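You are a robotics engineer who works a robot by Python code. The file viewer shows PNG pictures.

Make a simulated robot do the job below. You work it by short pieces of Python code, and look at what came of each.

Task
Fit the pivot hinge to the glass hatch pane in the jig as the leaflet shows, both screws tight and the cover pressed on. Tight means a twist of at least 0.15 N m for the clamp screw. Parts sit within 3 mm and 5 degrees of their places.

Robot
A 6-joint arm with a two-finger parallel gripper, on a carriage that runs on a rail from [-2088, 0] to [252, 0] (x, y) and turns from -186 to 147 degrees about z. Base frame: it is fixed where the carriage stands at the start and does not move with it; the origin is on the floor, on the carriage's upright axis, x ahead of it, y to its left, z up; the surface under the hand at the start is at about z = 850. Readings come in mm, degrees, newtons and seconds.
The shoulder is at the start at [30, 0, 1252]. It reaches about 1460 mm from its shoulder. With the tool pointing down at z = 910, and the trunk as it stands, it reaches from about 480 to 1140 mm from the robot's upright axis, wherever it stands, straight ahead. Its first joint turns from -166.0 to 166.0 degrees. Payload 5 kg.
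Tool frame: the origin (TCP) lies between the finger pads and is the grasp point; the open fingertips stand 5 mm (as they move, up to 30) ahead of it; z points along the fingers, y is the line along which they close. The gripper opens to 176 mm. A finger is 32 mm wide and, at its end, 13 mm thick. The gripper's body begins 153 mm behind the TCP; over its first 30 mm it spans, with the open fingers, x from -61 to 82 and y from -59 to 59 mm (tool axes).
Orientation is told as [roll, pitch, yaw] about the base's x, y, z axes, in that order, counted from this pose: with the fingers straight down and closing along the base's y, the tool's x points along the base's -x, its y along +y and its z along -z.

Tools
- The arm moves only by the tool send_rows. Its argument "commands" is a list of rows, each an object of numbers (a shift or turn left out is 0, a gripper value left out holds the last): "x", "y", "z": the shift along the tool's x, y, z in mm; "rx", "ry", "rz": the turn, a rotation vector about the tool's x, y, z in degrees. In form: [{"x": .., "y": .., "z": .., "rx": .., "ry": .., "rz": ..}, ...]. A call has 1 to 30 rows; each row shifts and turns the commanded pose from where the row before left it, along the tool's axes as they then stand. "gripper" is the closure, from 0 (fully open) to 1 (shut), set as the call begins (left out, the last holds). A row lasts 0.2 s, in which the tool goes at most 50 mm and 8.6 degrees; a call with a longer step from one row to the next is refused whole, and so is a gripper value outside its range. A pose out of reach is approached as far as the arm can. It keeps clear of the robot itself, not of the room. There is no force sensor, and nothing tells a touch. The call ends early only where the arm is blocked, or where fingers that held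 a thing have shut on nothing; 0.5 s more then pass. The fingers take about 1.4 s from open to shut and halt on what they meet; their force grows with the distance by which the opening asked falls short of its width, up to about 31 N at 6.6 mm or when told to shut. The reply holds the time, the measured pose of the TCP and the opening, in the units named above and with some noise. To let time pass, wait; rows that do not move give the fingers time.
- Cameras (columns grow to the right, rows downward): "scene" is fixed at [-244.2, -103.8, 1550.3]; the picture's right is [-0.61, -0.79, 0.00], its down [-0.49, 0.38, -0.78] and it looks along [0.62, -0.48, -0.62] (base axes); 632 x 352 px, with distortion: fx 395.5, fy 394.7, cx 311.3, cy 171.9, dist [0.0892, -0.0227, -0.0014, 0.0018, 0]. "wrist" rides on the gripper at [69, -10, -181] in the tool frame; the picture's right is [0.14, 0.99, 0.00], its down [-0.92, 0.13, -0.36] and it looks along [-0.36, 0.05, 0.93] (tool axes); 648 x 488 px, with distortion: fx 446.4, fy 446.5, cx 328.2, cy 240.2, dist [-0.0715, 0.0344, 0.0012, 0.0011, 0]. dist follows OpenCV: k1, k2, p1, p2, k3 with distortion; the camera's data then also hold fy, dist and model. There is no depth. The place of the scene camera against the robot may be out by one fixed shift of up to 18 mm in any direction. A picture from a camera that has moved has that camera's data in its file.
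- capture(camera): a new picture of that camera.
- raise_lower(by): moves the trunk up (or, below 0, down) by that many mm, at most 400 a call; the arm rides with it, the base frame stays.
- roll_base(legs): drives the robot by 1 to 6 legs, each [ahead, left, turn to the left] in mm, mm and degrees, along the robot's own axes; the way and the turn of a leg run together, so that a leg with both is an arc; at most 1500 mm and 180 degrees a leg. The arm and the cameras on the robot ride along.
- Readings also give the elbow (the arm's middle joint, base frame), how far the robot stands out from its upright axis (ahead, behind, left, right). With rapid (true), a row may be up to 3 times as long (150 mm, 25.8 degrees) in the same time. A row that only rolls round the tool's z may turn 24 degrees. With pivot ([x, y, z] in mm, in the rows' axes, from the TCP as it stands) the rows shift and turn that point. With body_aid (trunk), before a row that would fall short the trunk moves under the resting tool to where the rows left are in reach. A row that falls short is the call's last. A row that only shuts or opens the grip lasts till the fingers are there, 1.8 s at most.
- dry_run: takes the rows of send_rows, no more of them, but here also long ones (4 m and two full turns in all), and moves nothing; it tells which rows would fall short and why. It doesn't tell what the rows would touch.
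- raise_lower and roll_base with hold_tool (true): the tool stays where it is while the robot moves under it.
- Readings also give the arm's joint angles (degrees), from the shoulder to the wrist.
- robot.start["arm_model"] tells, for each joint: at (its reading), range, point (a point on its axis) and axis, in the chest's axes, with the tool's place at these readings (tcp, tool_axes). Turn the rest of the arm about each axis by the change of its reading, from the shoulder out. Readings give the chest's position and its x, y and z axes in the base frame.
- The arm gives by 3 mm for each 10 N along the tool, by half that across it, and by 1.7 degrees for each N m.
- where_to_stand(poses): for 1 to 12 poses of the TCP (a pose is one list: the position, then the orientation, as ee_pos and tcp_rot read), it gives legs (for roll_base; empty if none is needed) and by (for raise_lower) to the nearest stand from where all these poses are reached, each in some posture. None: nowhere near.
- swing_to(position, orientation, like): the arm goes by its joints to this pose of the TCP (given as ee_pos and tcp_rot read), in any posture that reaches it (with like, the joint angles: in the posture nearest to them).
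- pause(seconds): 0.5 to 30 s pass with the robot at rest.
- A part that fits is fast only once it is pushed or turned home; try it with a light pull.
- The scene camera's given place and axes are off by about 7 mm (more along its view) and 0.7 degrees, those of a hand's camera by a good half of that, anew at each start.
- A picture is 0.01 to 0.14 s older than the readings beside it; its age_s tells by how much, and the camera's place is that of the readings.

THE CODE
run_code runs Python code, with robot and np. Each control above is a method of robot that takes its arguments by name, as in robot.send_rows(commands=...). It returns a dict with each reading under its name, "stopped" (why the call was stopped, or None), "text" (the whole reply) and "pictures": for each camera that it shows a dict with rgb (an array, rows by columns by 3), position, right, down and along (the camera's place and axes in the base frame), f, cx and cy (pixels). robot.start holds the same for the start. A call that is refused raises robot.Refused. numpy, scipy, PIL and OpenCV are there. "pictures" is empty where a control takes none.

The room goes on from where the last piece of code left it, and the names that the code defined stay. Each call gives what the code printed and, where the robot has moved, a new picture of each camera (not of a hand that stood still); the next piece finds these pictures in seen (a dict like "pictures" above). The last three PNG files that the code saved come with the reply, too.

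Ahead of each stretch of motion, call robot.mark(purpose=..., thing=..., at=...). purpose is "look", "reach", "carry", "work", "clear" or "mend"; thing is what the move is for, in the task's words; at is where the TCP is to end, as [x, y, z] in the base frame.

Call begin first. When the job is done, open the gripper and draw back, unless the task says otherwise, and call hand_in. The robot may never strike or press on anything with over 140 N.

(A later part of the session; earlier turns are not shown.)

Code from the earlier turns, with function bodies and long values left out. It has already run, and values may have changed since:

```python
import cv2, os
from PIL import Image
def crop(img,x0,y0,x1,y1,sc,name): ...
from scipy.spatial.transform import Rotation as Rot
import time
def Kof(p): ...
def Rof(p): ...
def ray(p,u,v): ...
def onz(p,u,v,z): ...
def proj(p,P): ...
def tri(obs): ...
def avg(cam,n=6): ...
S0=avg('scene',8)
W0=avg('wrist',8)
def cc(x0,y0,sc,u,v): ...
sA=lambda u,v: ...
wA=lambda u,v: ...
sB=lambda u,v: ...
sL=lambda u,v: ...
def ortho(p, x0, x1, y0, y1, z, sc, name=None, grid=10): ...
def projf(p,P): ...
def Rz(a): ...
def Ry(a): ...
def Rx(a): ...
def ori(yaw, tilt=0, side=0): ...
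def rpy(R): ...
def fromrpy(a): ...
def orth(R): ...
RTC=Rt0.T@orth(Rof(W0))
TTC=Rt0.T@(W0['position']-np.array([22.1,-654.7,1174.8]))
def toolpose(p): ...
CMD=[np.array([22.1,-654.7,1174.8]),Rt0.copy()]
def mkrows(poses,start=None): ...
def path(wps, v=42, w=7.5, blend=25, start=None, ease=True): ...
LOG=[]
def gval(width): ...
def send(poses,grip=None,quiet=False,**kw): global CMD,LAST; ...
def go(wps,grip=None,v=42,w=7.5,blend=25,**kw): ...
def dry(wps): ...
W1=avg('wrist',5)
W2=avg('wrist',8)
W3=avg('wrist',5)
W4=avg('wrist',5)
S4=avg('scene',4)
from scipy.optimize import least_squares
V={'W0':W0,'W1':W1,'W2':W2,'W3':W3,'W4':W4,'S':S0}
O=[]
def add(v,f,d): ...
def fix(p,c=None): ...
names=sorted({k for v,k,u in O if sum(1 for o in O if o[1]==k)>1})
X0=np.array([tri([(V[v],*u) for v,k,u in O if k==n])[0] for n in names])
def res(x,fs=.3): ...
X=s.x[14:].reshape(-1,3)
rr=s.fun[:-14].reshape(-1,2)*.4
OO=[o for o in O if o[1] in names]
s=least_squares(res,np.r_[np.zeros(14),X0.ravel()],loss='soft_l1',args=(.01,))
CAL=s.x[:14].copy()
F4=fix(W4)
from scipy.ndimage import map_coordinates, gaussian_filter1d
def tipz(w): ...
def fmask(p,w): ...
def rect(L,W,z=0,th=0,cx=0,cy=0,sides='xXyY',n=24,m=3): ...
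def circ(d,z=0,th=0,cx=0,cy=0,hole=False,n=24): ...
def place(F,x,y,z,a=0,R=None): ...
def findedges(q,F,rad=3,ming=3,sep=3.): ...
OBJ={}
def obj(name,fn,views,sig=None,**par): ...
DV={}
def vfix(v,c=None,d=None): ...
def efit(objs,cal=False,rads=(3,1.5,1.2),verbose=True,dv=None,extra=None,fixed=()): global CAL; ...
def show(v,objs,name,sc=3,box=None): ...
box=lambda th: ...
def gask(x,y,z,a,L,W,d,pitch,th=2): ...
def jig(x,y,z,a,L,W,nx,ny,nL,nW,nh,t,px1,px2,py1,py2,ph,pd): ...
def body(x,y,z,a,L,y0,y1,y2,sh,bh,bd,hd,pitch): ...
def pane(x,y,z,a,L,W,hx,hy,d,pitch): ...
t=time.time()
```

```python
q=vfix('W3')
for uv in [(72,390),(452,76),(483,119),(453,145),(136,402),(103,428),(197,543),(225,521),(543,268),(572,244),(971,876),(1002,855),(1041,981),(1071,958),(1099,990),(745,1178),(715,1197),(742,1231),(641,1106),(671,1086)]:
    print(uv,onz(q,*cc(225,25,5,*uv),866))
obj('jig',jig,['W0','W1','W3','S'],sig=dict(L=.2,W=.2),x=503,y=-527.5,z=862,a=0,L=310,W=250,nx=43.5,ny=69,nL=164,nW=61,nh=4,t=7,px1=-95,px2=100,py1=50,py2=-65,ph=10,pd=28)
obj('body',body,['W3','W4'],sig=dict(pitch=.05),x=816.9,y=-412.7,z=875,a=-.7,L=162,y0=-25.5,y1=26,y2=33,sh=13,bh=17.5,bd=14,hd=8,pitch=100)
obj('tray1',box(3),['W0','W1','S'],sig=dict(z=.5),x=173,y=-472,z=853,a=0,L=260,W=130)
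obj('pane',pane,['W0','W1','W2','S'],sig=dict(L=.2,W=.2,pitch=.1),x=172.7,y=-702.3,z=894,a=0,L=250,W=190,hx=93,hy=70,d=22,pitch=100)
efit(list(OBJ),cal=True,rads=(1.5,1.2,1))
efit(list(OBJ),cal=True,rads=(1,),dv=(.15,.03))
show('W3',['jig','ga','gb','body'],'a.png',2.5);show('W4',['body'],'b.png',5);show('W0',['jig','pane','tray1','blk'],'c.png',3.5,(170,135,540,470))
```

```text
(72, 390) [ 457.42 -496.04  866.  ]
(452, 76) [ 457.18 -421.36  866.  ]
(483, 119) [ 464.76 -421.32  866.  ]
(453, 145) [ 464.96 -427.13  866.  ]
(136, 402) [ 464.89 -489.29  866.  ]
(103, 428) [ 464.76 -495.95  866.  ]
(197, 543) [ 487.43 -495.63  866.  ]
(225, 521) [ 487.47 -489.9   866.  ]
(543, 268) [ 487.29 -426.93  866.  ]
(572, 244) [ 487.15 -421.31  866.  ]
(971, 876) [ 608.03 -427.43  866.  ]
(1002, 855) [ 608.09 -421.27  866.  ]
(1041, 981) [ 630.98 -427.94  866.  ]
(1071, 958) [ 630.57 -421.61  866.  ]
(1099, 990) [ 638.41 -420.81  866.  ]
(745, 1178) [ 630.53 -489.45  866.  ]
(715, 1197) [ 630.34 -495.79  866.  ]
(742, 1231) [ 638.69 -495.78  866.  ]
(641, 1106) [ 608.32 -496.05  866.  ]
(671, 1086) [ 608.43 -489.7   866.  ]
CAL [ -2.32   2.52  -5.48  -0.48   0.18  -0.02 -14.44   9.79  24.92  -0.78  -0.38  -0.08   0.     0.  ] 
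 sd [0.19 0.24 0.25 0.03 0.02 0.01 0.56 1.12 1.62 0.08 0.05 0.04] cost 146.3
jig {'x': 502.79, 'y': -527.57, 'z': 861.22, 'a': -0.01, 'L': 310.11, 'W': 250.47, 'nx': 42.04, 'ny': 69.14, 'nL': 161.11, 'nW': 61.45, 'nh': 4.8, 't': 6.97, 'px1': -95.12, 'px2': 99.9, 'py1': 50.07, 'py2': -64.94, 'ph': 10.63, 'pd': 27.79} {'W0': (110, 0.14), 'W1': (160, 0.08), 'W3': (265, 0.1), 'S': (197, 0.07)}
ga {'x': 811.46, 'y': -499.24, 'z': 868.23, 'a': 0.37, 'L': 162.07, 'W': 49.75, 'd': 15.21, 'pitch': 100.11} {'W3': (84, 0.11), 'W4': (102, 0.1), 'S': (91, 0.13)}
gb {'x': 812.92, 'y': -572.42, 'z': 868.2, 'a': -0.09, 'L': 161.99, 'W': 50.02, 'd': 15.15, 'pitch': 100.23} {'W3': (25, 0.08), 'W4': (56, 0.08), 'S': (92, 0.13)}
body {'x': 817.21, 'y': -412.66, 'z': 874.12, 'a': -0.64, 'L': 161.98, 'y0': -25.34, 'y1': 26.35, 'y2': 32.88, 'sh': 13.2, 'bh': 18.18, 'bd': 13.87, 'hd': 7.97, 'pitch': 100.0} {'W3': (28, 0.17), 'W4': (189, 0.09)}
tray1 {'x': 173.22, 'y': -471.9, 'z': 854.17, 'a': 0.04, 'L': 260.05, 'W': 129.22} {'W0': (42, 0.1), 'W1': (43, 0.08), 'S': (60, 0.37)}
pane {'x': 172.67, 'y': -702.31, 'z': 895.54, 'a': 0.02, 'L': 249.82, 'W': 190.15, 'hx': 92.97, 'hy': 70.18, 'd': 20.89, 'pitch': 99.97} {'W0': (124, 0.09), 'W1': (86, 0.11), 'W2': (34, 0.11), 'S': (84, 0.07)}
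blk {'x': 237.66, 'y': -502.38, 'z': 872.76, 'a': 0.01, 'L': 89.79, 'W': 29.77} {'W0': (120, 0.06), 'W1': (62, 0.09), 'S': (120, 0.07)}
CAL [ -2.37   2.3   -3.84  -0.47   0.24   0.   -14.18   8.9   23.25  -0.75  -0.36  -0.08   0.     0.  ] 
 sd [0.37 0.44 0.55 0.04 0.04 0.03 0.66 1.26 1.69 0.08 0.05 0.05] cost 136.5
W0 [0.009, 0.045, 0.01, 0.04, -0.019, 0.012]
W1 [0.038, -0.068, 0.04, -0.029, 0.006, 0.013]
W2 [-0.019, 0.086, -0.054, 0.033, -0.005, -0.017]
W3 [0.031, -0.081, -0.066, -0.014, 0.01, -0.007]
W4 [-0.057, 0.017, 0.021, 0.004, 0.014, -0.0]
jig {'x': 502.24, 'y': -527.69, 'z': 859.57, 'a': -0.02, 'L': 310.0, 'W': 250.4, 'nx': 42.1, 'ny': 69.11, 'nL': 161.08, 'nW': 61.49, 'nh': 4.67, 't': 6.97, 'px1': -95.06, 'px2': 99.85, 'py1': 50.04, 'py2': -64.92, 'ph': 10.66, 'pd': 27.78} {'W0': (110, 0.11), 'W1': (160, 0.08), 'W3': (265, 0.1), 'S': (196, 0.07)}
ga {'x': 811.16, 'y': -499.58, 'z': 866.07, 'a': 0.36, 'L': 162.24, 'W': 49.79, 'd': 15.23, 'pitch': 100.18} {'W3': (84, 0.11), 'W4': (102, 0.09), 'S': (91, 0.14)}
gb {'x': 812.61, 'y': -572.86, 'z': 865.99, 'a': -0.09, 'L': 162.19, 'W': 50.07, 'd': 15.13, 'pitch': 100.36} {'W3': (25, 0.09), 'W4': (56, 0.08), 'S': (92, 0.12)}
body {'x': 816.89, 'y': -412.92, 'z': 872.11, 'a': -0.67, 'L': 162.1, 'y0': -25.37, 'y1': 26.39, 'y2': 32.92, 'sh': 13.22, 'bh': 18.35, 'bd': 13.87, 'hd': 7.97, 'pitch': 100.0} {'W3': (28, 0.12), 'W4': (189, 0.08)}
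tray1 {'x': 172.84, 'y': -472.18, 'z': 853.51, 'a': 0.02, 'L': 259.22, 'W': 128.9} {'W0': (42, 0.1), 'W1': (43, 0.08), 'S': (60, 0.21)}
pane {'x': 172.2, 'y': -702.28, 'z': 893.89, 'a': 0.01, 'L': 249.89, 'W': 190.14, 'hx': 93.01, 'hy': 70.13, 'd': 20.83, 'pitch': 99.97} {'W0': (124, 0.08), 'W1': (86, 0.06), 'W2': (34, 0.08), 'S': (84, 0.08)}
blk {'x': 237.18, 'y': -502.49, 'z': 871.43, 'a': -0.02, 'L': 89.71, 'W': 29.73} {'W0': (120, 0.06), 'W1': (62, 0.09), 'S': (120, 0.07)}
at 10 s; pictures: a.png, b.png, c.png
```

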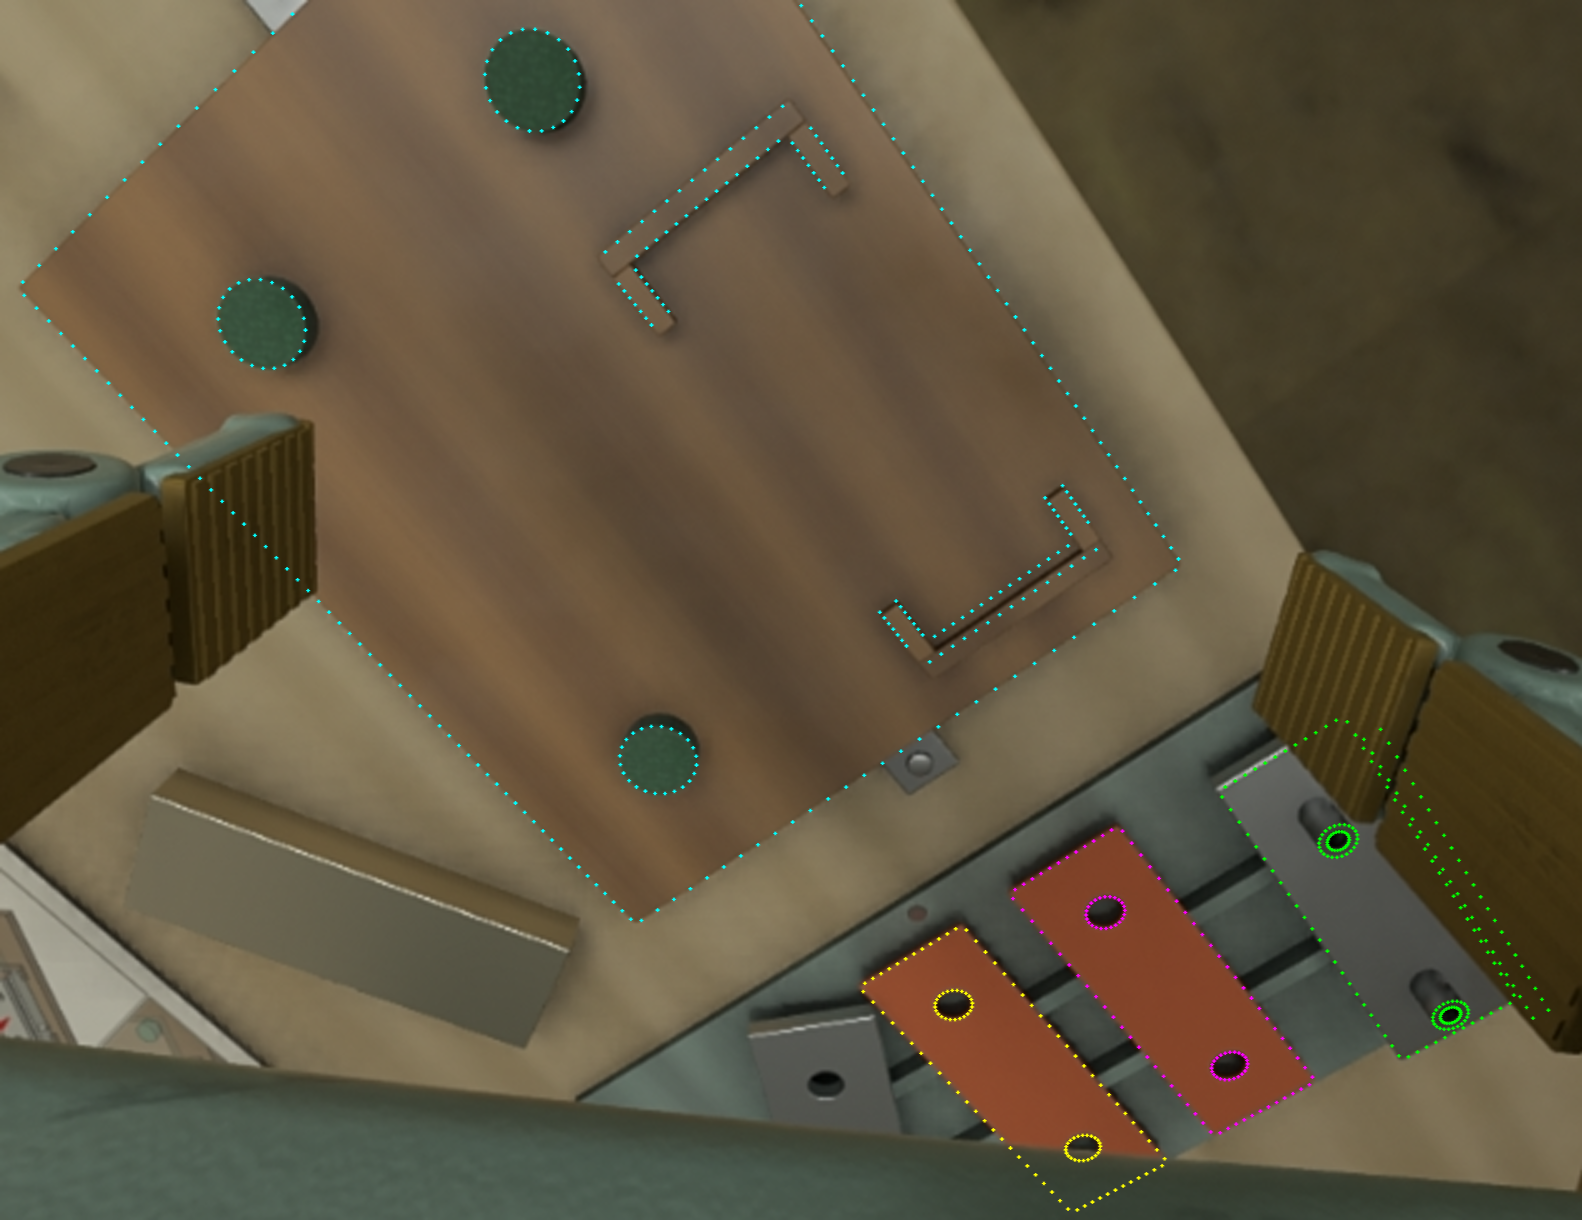

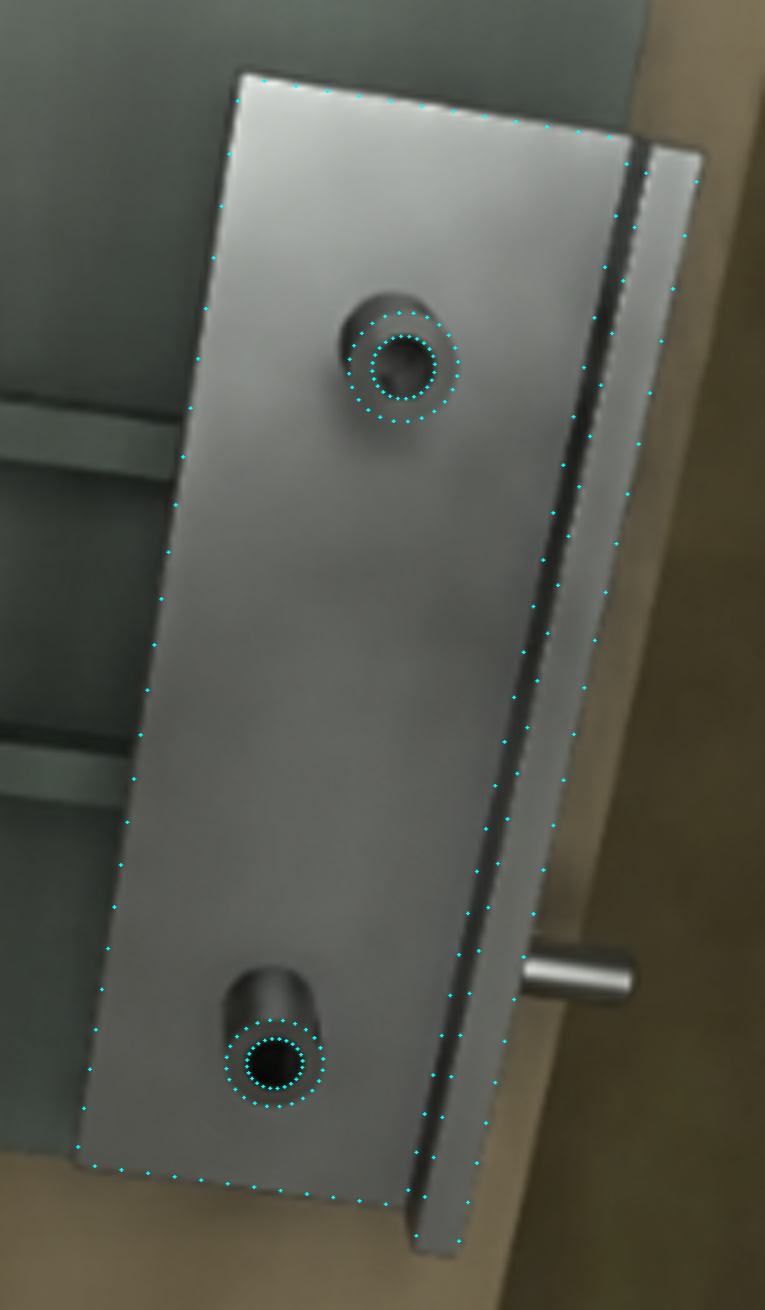

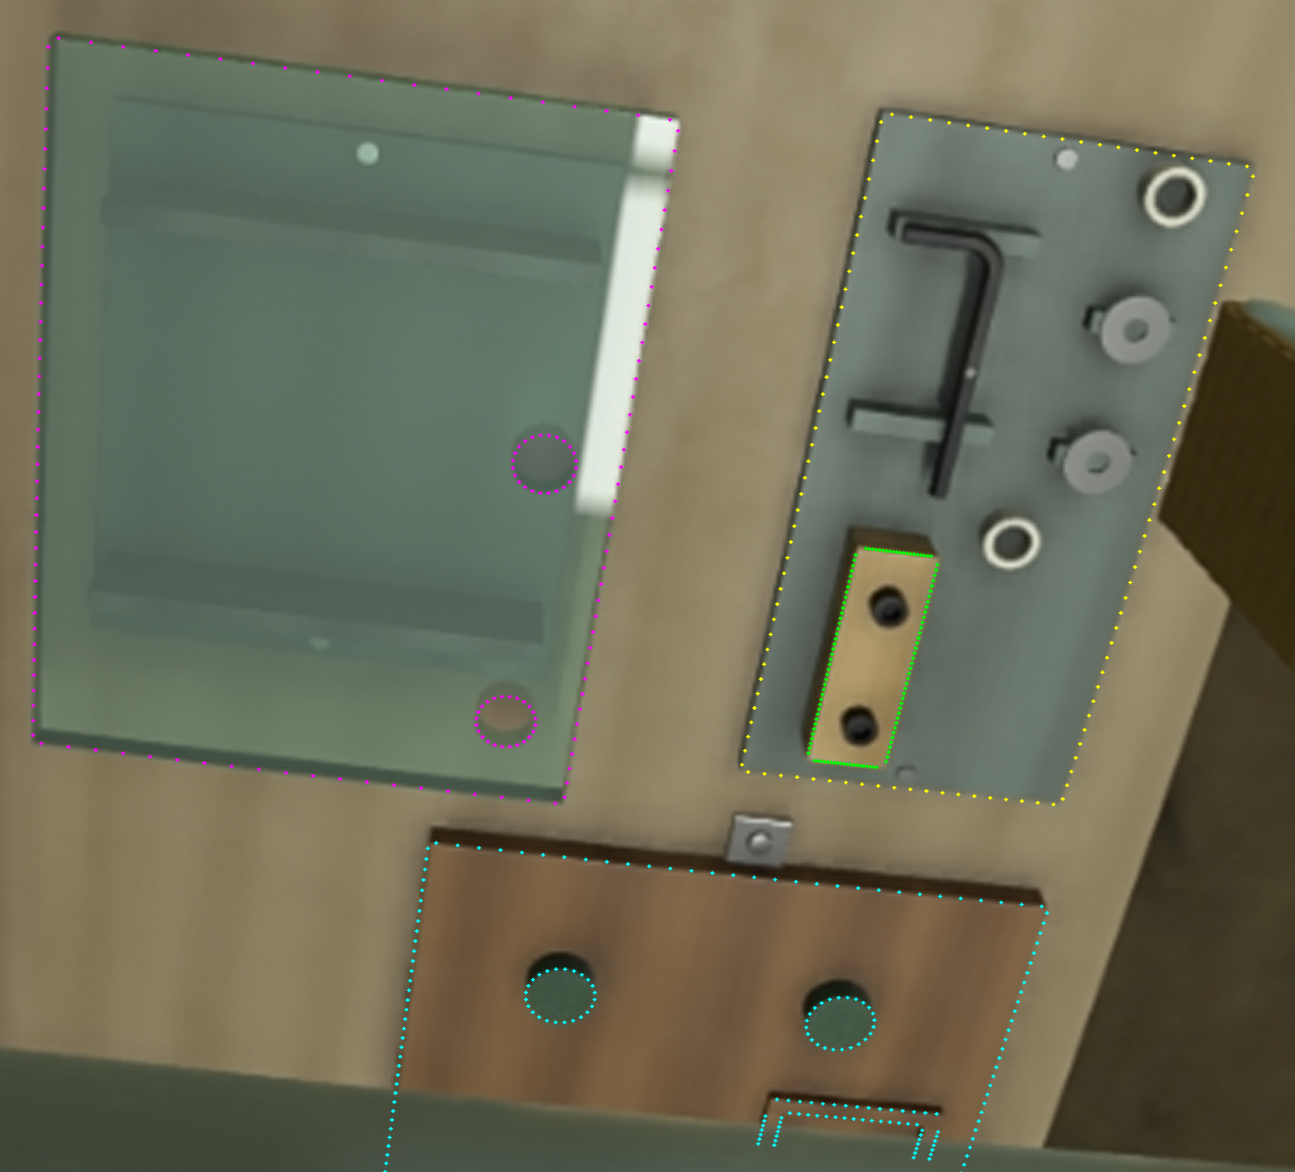

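```python
obj('jig',jig,['W0','W1','W3','S'],sig=dict(L=.1,W=.1,nx=0,ny=0,nL=0,nW=0,t=0,px1=0,px2=0,py1=0,py2=0),x=502.6,y=-527.6,z=860.5,a=0,L=310,W=250,nx=45,ny=69,nL=166,nW=62,nh=4.5,t=7,px1=-95,px2=100,py1=50,py2=-65,ph=10.5,pd=28)
def jig(x,y,z,a,L,W,nx,ny,nL,nW,nh,t,px1,px2,py1,py2,ph,pd):
    return place([rect(L,W,0,12,n=60),circ(pd,ph,9,px1,py1),circ(pd,ph,9,px1,py2),circ(pd,ph,9,px2,py2)],x,y,z,a)
OBJ['jig']['fn']=jig
q=vfix('W4')
for uv in [(750,403),(750,429),(720,565),(720,591)]: print(onz(q,*cc(0,0,2.5,*uv),864.5))
def snap(name,n=4,scene=False):
    p=avg('wrist',n);p['mask']=fmask(p,LAST['grip_width']);p['w']=LAST['grip_width'];V[name]=p
    if scene: V['S'+name]=avg('scene',n)
    return p
r=go([([815,-408.9,945],ori(-.65)),([815,-408.9,925],None)],grip=gval(84),blend=12)
snap('W5',scene=True)
crop(V['W5']['rgb'],0,0,648,488,2.5,'a.png')
```

```text
[ 784.52 -456.06  864.5 ]
[ 791.83 -455.18  864.5 ]
[ 833.27 -459.13  864.5 ]
[ 841.39 -458.25  864.5 ]
t 10.7 cmd [ 815.  -408.9  925. ] [ 0.    0.   -0.65] | dev [ 0.81  0.64 -0.46] [ 0.02 -0.03 -0.02] | ee [815.5, -407.7, 925.0] [-0.1, 0.1, -0.7] w 83.7 q [27.5, 54.3, 0.0, 86.6, 0.0, 39.2, -26.8]
at 11 s; pictures: scene, wrist, a.png
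```

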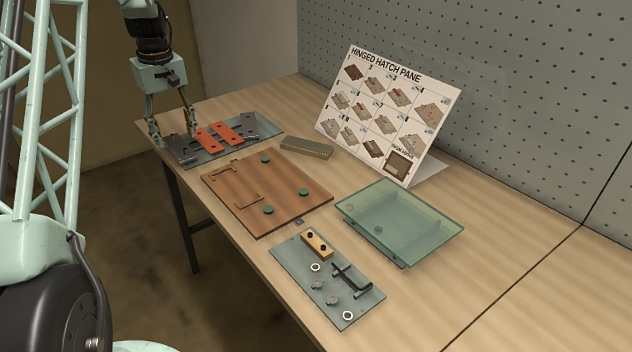

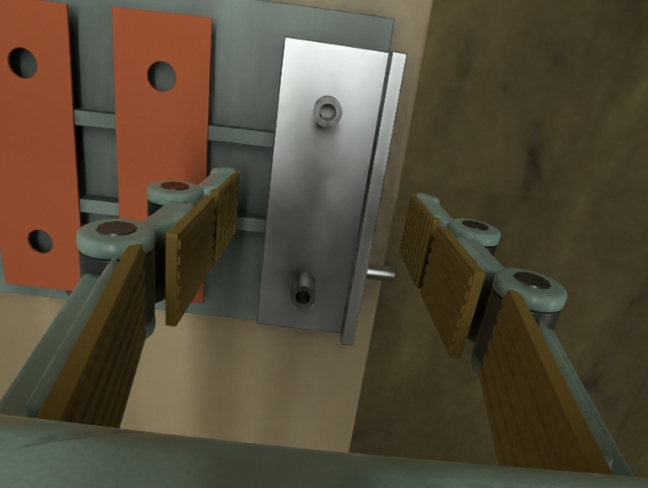

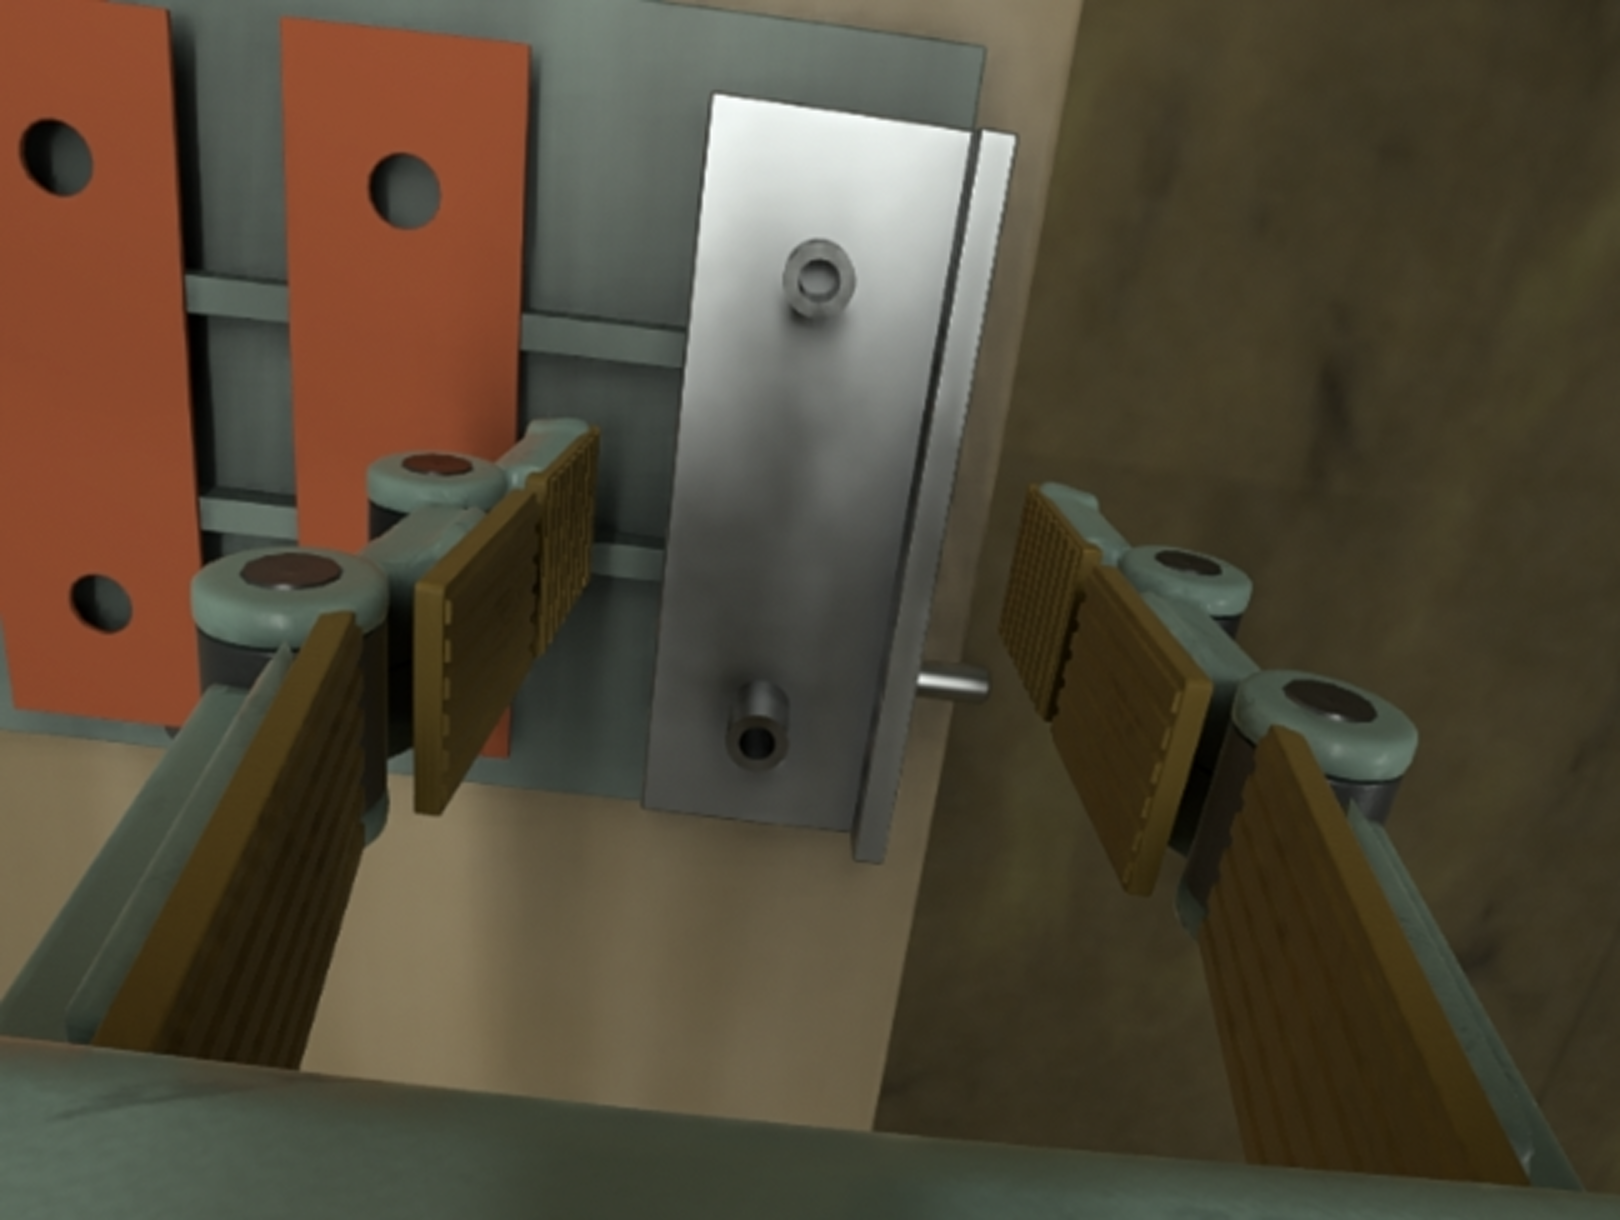

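```python
for o in('ga','gb','body'): OBJ[o]['views'].append('W5')
OBJ['ga']['sig']=dict(pitch=.1);OBJ['gb']['sig']=dict(pitch=.1)
efit(list(OBJ),cal=True,rads=(1.5,1),dv=(.15,.03))
def intool(v,u,**k):
    q=fix(V[v]);d=q['tR'].T@ray(q,*u);o=q['tR'].T@(q['position']-q['tp']);(a,val),=k.items();i='xyz'.index(a);return o+d*(val-o[i])/d[i]
for sx,sy,uv in [(16,-41.85,(598,430)),(-16,-41.85,(592,577)),(16,41.85,(1029,487)),(-16,41.85,(1000,628)),(16,-41.85,(547,480)),(-16,-41.85,(547,652)),(16,41.85,(1084,549)),(-16,41.85,(1043,717)),(16,-41.85,(443,586)),(-16,-41.85,(441,813)),(16,41.85,(1185,682)),(-16,41.85,(1125,890))]:
    u=cc(0,0,2.5,*uv);print(intool('W5',u,y=sy),intool('W5',u,x=sx))
print(toolpose(V['W5'])[0],r['tp'])
```

```text
CAL [ -2.3    2.22  -2.87  -0.46   0.25   0.01 -14.72   8.19  21.18  -0.78  -0.39  -0.03   0.     0.  ] 
 sd [0.33 0.4  0.53 0.03 0.04 0.03 0.62 1.23 1.75 0.08 0.05 0.05] cost 139.2
W0 [0.012, 0.073, 0.037, 0.045, -0.024, 0.021]
W1 [0.07, -0.105, 0.034, -0.041, -0.001, 0.01]
W2 [-0.03, 0.13, -0.081, 0.049, -0.007, -0.025]
W3 [0.029, -0.114, -0.061, -0.022, 0.009, 0.0]
W4 [0.041, 0.031, -0.12, 0.012, 0.006, 0.006]
W5 [-0.121, -0.015, 0.114, -0.005, 0.016, -0.013]
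jig {'x': 501.98, 'y': -527.7, 'z': 858.73, 'a': -0.01, 'L': 309.96, 'W': 250.21, 'nx': 45.0, 'ny': 69.0, 'nL': 166.0, 'nW': 62.0, 'nh': 4.5, 't': 7.0, 'px1': -95.0, 'px2': 100.0, 'py1': 50.0, 'py2': -65.0, 'ph': 10.46, 'pd': 27.8} {'W0': (110, 0.14), 'W1': (132, 0.08), 'W3': (184, 0.09), 'S': (142, 0.05)}
ga {'x': 811.2, 'y': -499.68, 'z': 864.8, 'a': 0.37, 'L': 162.16, 'W': 49.82, 'd': 15.26, 'pitch': 100.05} {'W3': (84, 0.1), 'W4': (102, 0.1), 'S': (91, 0.14), 'W5': (18, 0.18)}
gb {'x': 812.51, 'y': -572.84, 'z': 865.02, 'a': -0.08, 'L': 162.09, 'W': 50.11, 'd': 15.1, 'pitch': 100.06} {'W3': (25, 0.12), 'W4': (56, 0.1), 'S': (92, 0.11), 'W5': (8, 0.39)}
body {'x': 816.76, 'y': -413.01, 'z': 870.92, 'a': -0.68, 'L': 162.3, 'y0': -25.31, 'y1': 26.4, 'y2': 32.89, 'sh': 13.4, 'bh': 18.63, 'bd': 13.83, 'hd': 7.9, 'pitch': 99.99} {'W3': (28, 0.16), 'W4': (189, 0.09), 'W5': (122, 0.21)}
tray1 {'x': 171.22, 'y': -472.55, 'z': 853.83, 'a': -0.02, 'L': 259.05, 'W': 128.19} {'W0': (43, 0.08), 'W1': (43, 0.05), 'S': (60, 0.06)}
pane {'x': 172.02, 'y': -702.34, 'z': 892.91, 'a': 0.01, 'L': 249.9, 'W': 190.14, 'hx': 93.01, 'hy': 70.13, 'd': 20.82, 'pitch': 99.97} {'W0': (124, 0.08), 'W1': (86, 0.07), 'W2': (34, 0.07), 'S': (85, 0.07)}
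blk {'x': 236.98, 'y': -502.58, 'z': 870.54, 'a': 0.01, 'L': 89.71, 'W': 29.77} {'W0': (120, 0.06), 'W1': (62, 0.07), 'S': (120, 0.04)}
[ 16.33 -41.85  26.36] [ 16.   -42.07  27.72]
[-15.82 -41.85  31.98] [-16.   -41.92  32.44]
[16.7  41.85 25.46] [16.   42.54 28.36]
[-12.89  41.85  24.85] [-16.    43.78  32.98]
[ 18.23 -41.85 -17.96] [ 16.   -43.41 -10.4 ]
[-14.12 -41.85 -10.35] [-16.   -42.65  -6.33]
[ 18.86  41.85 -19.23] [16.   44.79 -9.45]
[-11.05  41.85 -18.36] [-16.    44.98  -7.89]
[ 20.05 -41.85 -69.83] [ 16.   -44.8  -60.02]
[ -9.29 -41.85 -69.27] [-16.   -44.86 -59.21]
[ 19.53  41.85 -69.33] [ 16.    45.52 -60.84]
[ -9.12  41.85 -69.16] [-16.    46.31 -58.82]
[ 815.81 -408.26  924.54] [ 815.81 -408.26  924.54]
at 11 s; pictures: none, as the robot has not moved
```

```python
robot.mark(purpose='reach',thing='hinge body',at=[815,-409.2,894.5])
r=go([([815,-409.2,894.5],None)],v=18)
def grip(width,n=1): return send([(CMD[0].copy(),CMD[1].copy())]*n,grip=gval(width))
r=grip(0)
snap('W6',scene=True)
for o in('ga','gb'): OBJ[o]['views'].append('W6')
def clone(new,old,views,free=('x','y','z','a'),**kw):
    par=dict(OBJ[old]['par']);par.update(kw);obj(new,OBJ[old]['fn'],views,sig={k:0 for k in par if k not in free},**par)
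clone('h','body',['W6']);efit(['h'])
clone('t','ga',['W6']);efit(['t'])
show('W6',['h','ga','gb'],'a.png',2.5,(0,0,648,488))
```

```text
t 11.6 cmd [ 815.  -409.2  894.5] [ 0.    0.   -0.65] | dev [ 1.9   0.8  -0.13] [ 0.12  0.05 -0.14] | ee [815.0, -408.2, 894.2] [0.0, 0.1, -0.7] w 83.7 q [27.5, 56.4, 0.0, 86.4, 0.1, 37.4, -26.9]
t 13.0 cmd [ 815.  -409.2  894.5] [ 0.    0.   -0.65] | dev [ 1.82  0.92 -0.18] [ 0.15  0.01 -0.14] | ee [814.9, -408.1, 894.2] [0.0, 0.0, -0.7] w 60.2 q [27.5, 56.3, 0.0, 86.5, 0.2, 37.3, -27.0]
h {'x': 817.82, 'y': -411.91, 'z': 870.7, 'a': -0.81, 'L': 162.3, 'y0': -25.31, 'y1': 26.4, 'y2': 32.89, 'sh': 13.4, 'bh': 18.63, 'bd': 13.83, 'hd': 7.9, 'pitch': 99.99} {'W6': (189, 0.16)}
t {'x': 812.07, 'y': -498.17, 'z': 864.98, 'a': 0.17, 'L': 162.16, 'W': 49.82, 'd': 15.26, 'pitch': 100.05} {'W6': (30, 0.07)}
at 13 s; pictures: scene, wrist, a.png
```

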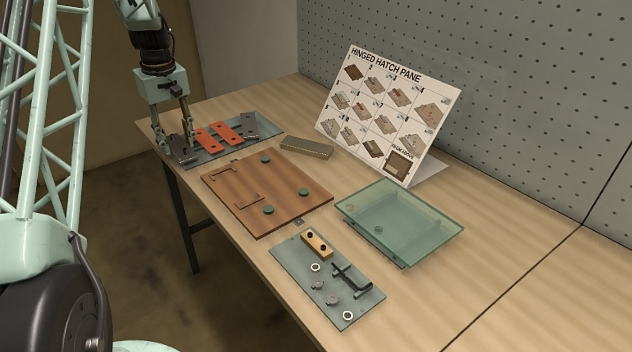

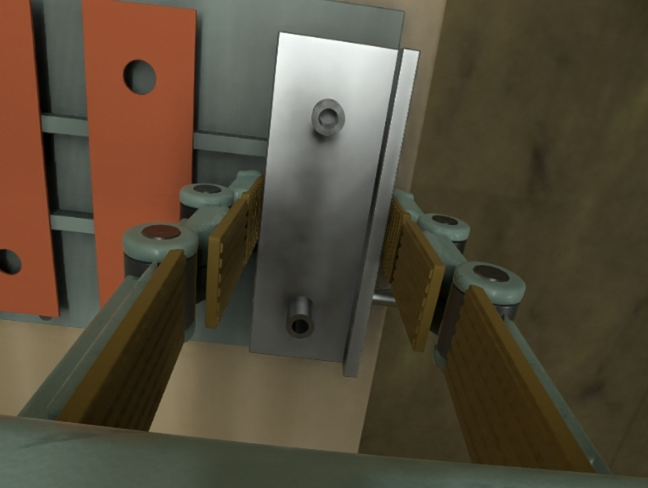

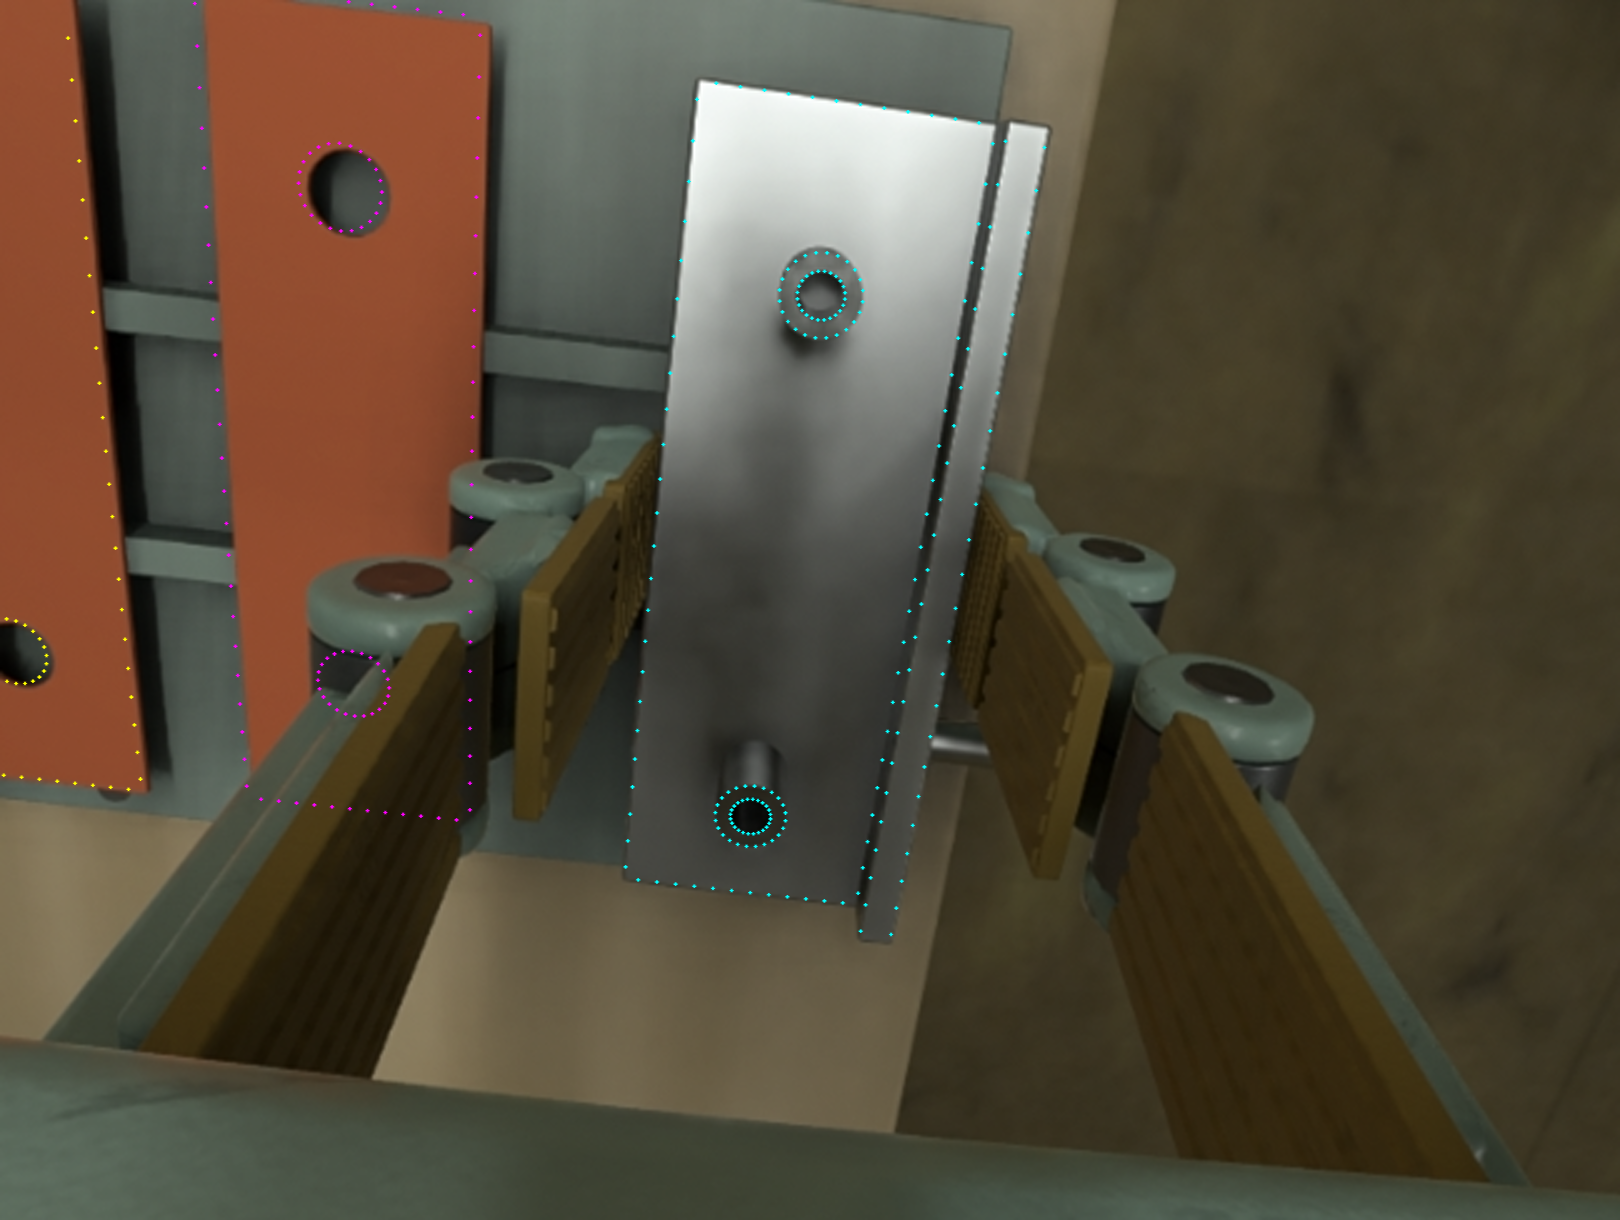

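```python
def tight(p,w):
    q=fix(p);m=np.zeros(p['rgb'].shape[:2],np.uint8);tz=tipz(w)
    for s in(-1,1):
        for (z0,z1,t0,t1,hw,y0,y1) in[(tz+1,tz-38,14,18,17,w/2,w/2),(tz-28,tz-52,30,30,21,w/2+3,w/2+3),(tz-38,tz-92,20,20,17,w/2+1,w/2+2),(tz-80,tz-105,30,30,22,w/2+6,w/2+6),(tz-98,-150,20,20,18,w/2+8,32)]:
            P=[[x,s*(yy+y),z] for z,t,yy in((z0,t0,y0),(z1,t1,y1)) for x in(-hw,hw) for y in(0,t)]
            c=(q['tp']+np.array(P)@q['tR'].T-q['position'])@Rof(q);uv=c[:,:2]/c[:,2:]*p['f']*.99+[p['cx'],p['cy']]
            cv2.fillConvexPoly(m,cv2.convexHull(uv.astype(np.int32)),1)
    cv2.fillPoly(m,[np.array([[0,410],[648,472],[648,488],[0,488]])],1)
    return cv2.dilate(m,np.ones((5,5),np.uint8))
fmask=tight
V['W5']['mask']=fmask(V['W5'],83.7);V['W6']['mask']=fmask(V['W6'],60.2)
obj('tray2',box(3),['W1','W2','W3','W4','W5','W6'],x=805,y=-562,z=851,a=0,L=180,W=360)
q=vfix('W4');print([onz(q,*cc(0,0,2.5,*u),851) for u in[(1046,192),(700,767),(200,705)]], onz(vfix('W1'),*cc(0,0,2,1073,835),851))
DV['W6']=np.array([-.9,-1.5,0,0,0,0.])
ALL=['jig','ga','gb','body','pane','blk']
efit(ALL,cal=True,rads=(2.5,1.2,1),dv=(.6,.12))
def true_tool(v):
    q=vfix(v);R=Rof(q)@(Rot.from_rotvec(CAL[3:6],degrees=True).as_matrix()@RTC).T;return q['position']-R@(TTC+CAL[:3]),R
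rv=lambda A,B:Rot.from_matrix(A@B.T).as_rotvec(degrees=True)
for v,l in zip(['W1','W2','W3','W4','W5','W6'],[LOG[i] for i in(0,1,2,3,4,6)]):
    p,R=true_tool(v)
    print(v,'seen',p-l[0],rv(R,l[1]),'cam',l[2]-l[0],rv(l[3],l[1]),'ee',l[4]-l[0],rv(fromrpy(l[5]),l[1]))
im=V['W6']['rgb'].copy();im[V['W6']['mask']>0,2]=160;crop(im,0,0,648,488,1.5,'a.png')
```

```text
[array([ 717.64, -383.32,  851.  ]), array([ 908.46, -458.73,  851.  ]), array([ 909.01, -623.53,  851.  ])] [ 716.12 -740.28  851.  ]
CAL [ -1.66   2.6   -2.72  -0.46   0.36   0.   -14.88   8.48  20.74  -0.74  -0.39  -0.02   0.     0.  ] 
 sd [0.68 0.79 2.31 0.07 0.07 0.08 0.91 1.62 2.87 0.09 0.05 0.08] cost 117.9
W0 [0.369, 0.101, -0.184, 0.144, -0.114, 0.022]
W1 [0.371, -0.213, -0.016, -0.053, 0.043, 0.02]
W2 [-0.297, 0.161, 0.005, 0.05, 0.061, -0.067]
W3 [0.257, 0.078, -0.033, -0.03, 0.011, -0.029]
W4 [0.134, 0.544, -0.225, 0.083, -0.004, -0.003]
W5 [-0.077, -0.333, 0.214, 0.052, 0.042, -0.037]
W6 [-0.732, -0.353, 0.215, -0.055, 0.096, 0.052]
jig {'x': 501.45, 'y': -526.33, 'z': 858.46, 'a': -0.02, 'L': 309.94, 'W': 250.16, 'nx': 45.0, 'ny': 69.0, 'nL': 166.0, 'nW': 62.0, 'nh': 4.5, 't': 7.0, 'px1': -95.0, 'px2': 100.0, 'py1': 50.0, 'py2': -65.0, 'ph': 10.49, 'pd': 27.78} {'W0': (110, 0.1), 'W1': (130, 0.08), 'W3': (183, 0.08), 'S': (143, 0.05)}
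ga {'x': 809.99, 'y': -498.3, 'z': 864.84, 'a': 0.36, 'L': 161.94, 'W': 49.76, 'd': 15.3, 'pitch': 99.99} {'W3': (84, 0.1), 'W4': (102, 0.09), 'S': (91, 0.14), 'W5': (41, 0.09), 'W6': (29, 0.08)}
gb {'x': 811.32, 'y': -571.43, 'z': 864.87, 'a': -0.07, 'L': 161.81, 'W': 49.97, 'd': 15.09, 'pitch': 100.01} {'W3': (25, 0.11), 'W4': (56, 0.07), 'S': (92, 0.11), 'W5': (15, 0.04), 'W6': (13, 0.02)}
body {'x': 815.88, 'y': -411.74, 'z': 869.5, 'a': -0.69, 'L': 163.0, 'y0': -25.35, 'y1': 26.55, 'y2': 33.08, 'sh': 13.92, 'bh': 19.26, 'bd': 13.93, 'hd': 8.03, 'pitch': 100.0} {'W3': (28, 0.14), 'W4': (185, 0.11), 'W5': (202, 0.11)}
pane {'x': 171.56, 'y': -701.04, 'z': 892.44, 'a': 0.03, 'L': 249.97, 'W': 190.11, 'hx': 93.1, 'hy': 70.06, 'd': 20.82, 'pitch': 99.97} {'W0': (124, 0.08), 'W1': (86, 0.06), 'W2': (34, 0.07), 'S': (85, 0.07)}
blk {'x': 236.47, 'y': -501.31, 'z': 870.48, 'a': 0.02, 'L': 89.68, 'W': 29.77} {'W0': (120, 0.06), 'W1': (62, 0.07), 'S': (120, 0.03)}
W1 seen [-0.72 -0.26 -1.14] [ 0.14  0.27 -0.19] cam [-0.98  0.11 -1.14] [ 0.19  0.23 -0.21] ee [-1.1 -0.4 -1.5] [ 0.16  0.32 -0.2 ]
W2 seen [-0.44 -0.09 -0.94] [ 0.24  0.12 -0.3 ] cam [ 0.16 -0.35 -0.8 ] [ 0.19  0.05 -0.23] ee [-0.3 -0.8 -0.6] [ 0.3   0.08 -0.15]
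W3 seen [ 0.23 -0.09 -0.8 ] [-0.31 -0.3  -0.02] cam [ 0.03 -0.05 -0.78] [-0.28 -0.31  0.01] ee [ 0.7 -0.2 -0.4] [-0.21 -0.07 -0.1 ]
W4 seen [-0.19  1.48 -0.82] [-0.08 -0.18  0.08] cam [-0.34  0.67 -0.61] [-0.16 -0.18  0.08] ee [-0.8  1.3 -0.2] [-0.2 -0.1  0.1]
W5 seen [ 0.6   0.43 -0.29] [ 0.07  0.02 -0.05] cam [ 0.81  0.64 -0.46] [ 0.02 -0.03 -0.02] ee [0.5 1.2 0. ] [-0.1   0.1  -0.05]
W6 seen [ 0.78  0.45 -0.08] [ 0.1   0.1  -0.09] cam [ 1.82  0.92 -0.18] [ 0.15  0.01 -0.14] ee [-0.1  1.1 -0.3] [ 0.    0.   -0.05]
at 13 s; pictures: a.png
```

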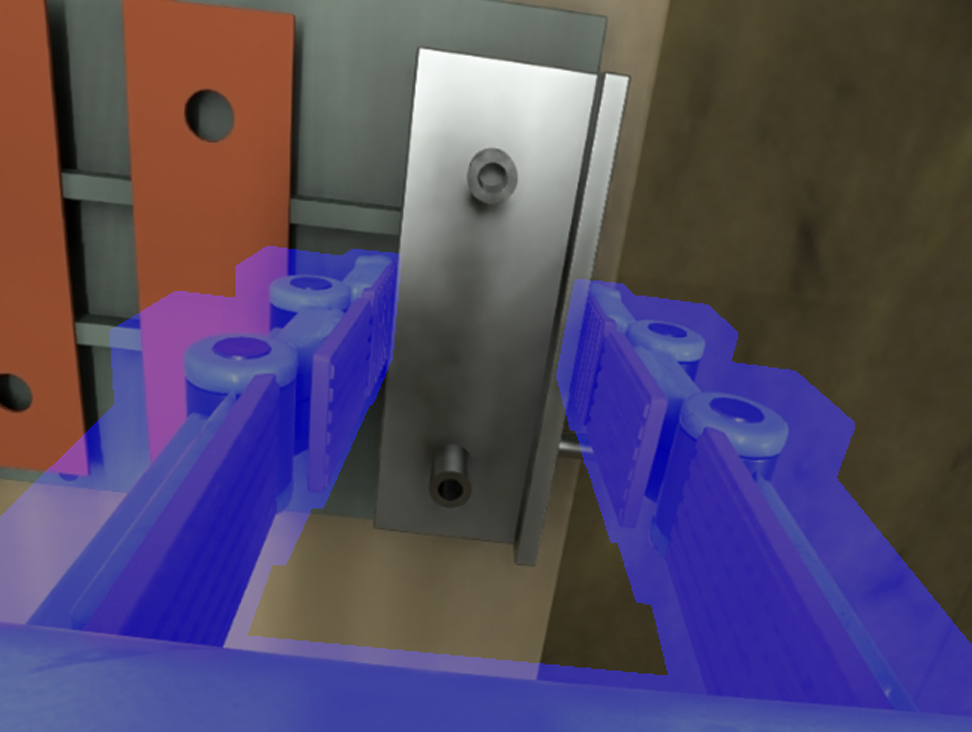

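```python
robot.mark(purpose='carry',thing='hinge body',at=[545.5,-457.7,890])
r=go([([815,-409.2,945],None),([545.5,-457.7,945],ori(0)),([545.5,-457.7,903],None)],v=32,blend=22)
snap('W7',scene=True)
def locate(v,objs,rads=(4,2,1.2),sig=(.8,.08),verbose=True):
    tm=[]
    for o in objs:
        clone('_'+o,o,[v],free=());tm.append('_'+o)
    efit(tm,rads=rads,dv=sig,verbose=False)
    if verbose:
        q=vfix(v);st={}
        for o in objs:
            F=OBJ[o]['fn'](**OBJ[o]['par']);ok,uv,n=findedges(q,F,1.2);st[o]=(int(ok.sum()),round(float(np.median(np.abs(((projf(q,F[:,:3])-uv)*n).sum(1)[ok]))),2)) if ok.any() else 0
        p,R=true_tool(v);print('locate',v,DV[v],st,'tool',p,rpy(R))
def pp(o,k='xyza'): return np.array([OBJ[o]['par'][i] for i in k])
clone('h','body',['W6'],x=816,y=-412,z=870);efit(['h'])
print(true_tool('W6')[0])
clone('h','body',['W7'],x=546.5,y=-461.3,z=878.5,a=0);efit(['h'],rads=(5,3,1.5,1.2))
show('W7',['h','jig'],'a.png',2.5,(0,0,648,488))
```

```text
t 16.3 cmd [ 545.5 -457.7  903. ] [0. 0. 0.] | dev [-0.44 -1.33  0.03] [-0.13 -0.04 -0.17] | ee [544.3, -457.2, 903.2] [-0.1, 0.0, -0.1] w 60.2 q [41.6, 46.2, 0.0, 115.7, -0.3, 18.0, -41.2]
h {'x': 815.95, 'y': -411.99, 'z': 869.41, 'a': -0.74, 'L': 163.0, 'y0': -25.35, 'y1': 26.55, 'y2': 33.08, 'sh': 13.92, 'bh': 19.26, 'bd': 13.93, 'hd': 8.03, 'pitch': 100.0} {'W6': (193, 0.13)}
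[ 815.78 -408.75  894.42]
h {'x': 545.32, 'y': -462.31, 'z': 878.13, 'a': -0.16, 'L': 163.0, 'y0': -25.35, 'y1': 26.55, 'y2': 33.08, 'sh': 13.92, 'bh': 19.26, 'bd': 13.93, 'hd': 8.03, 'pitch': 100.0} {'W7': (195, 0.18)}
at 16 s; pictures: scene, wrist, a.png
```

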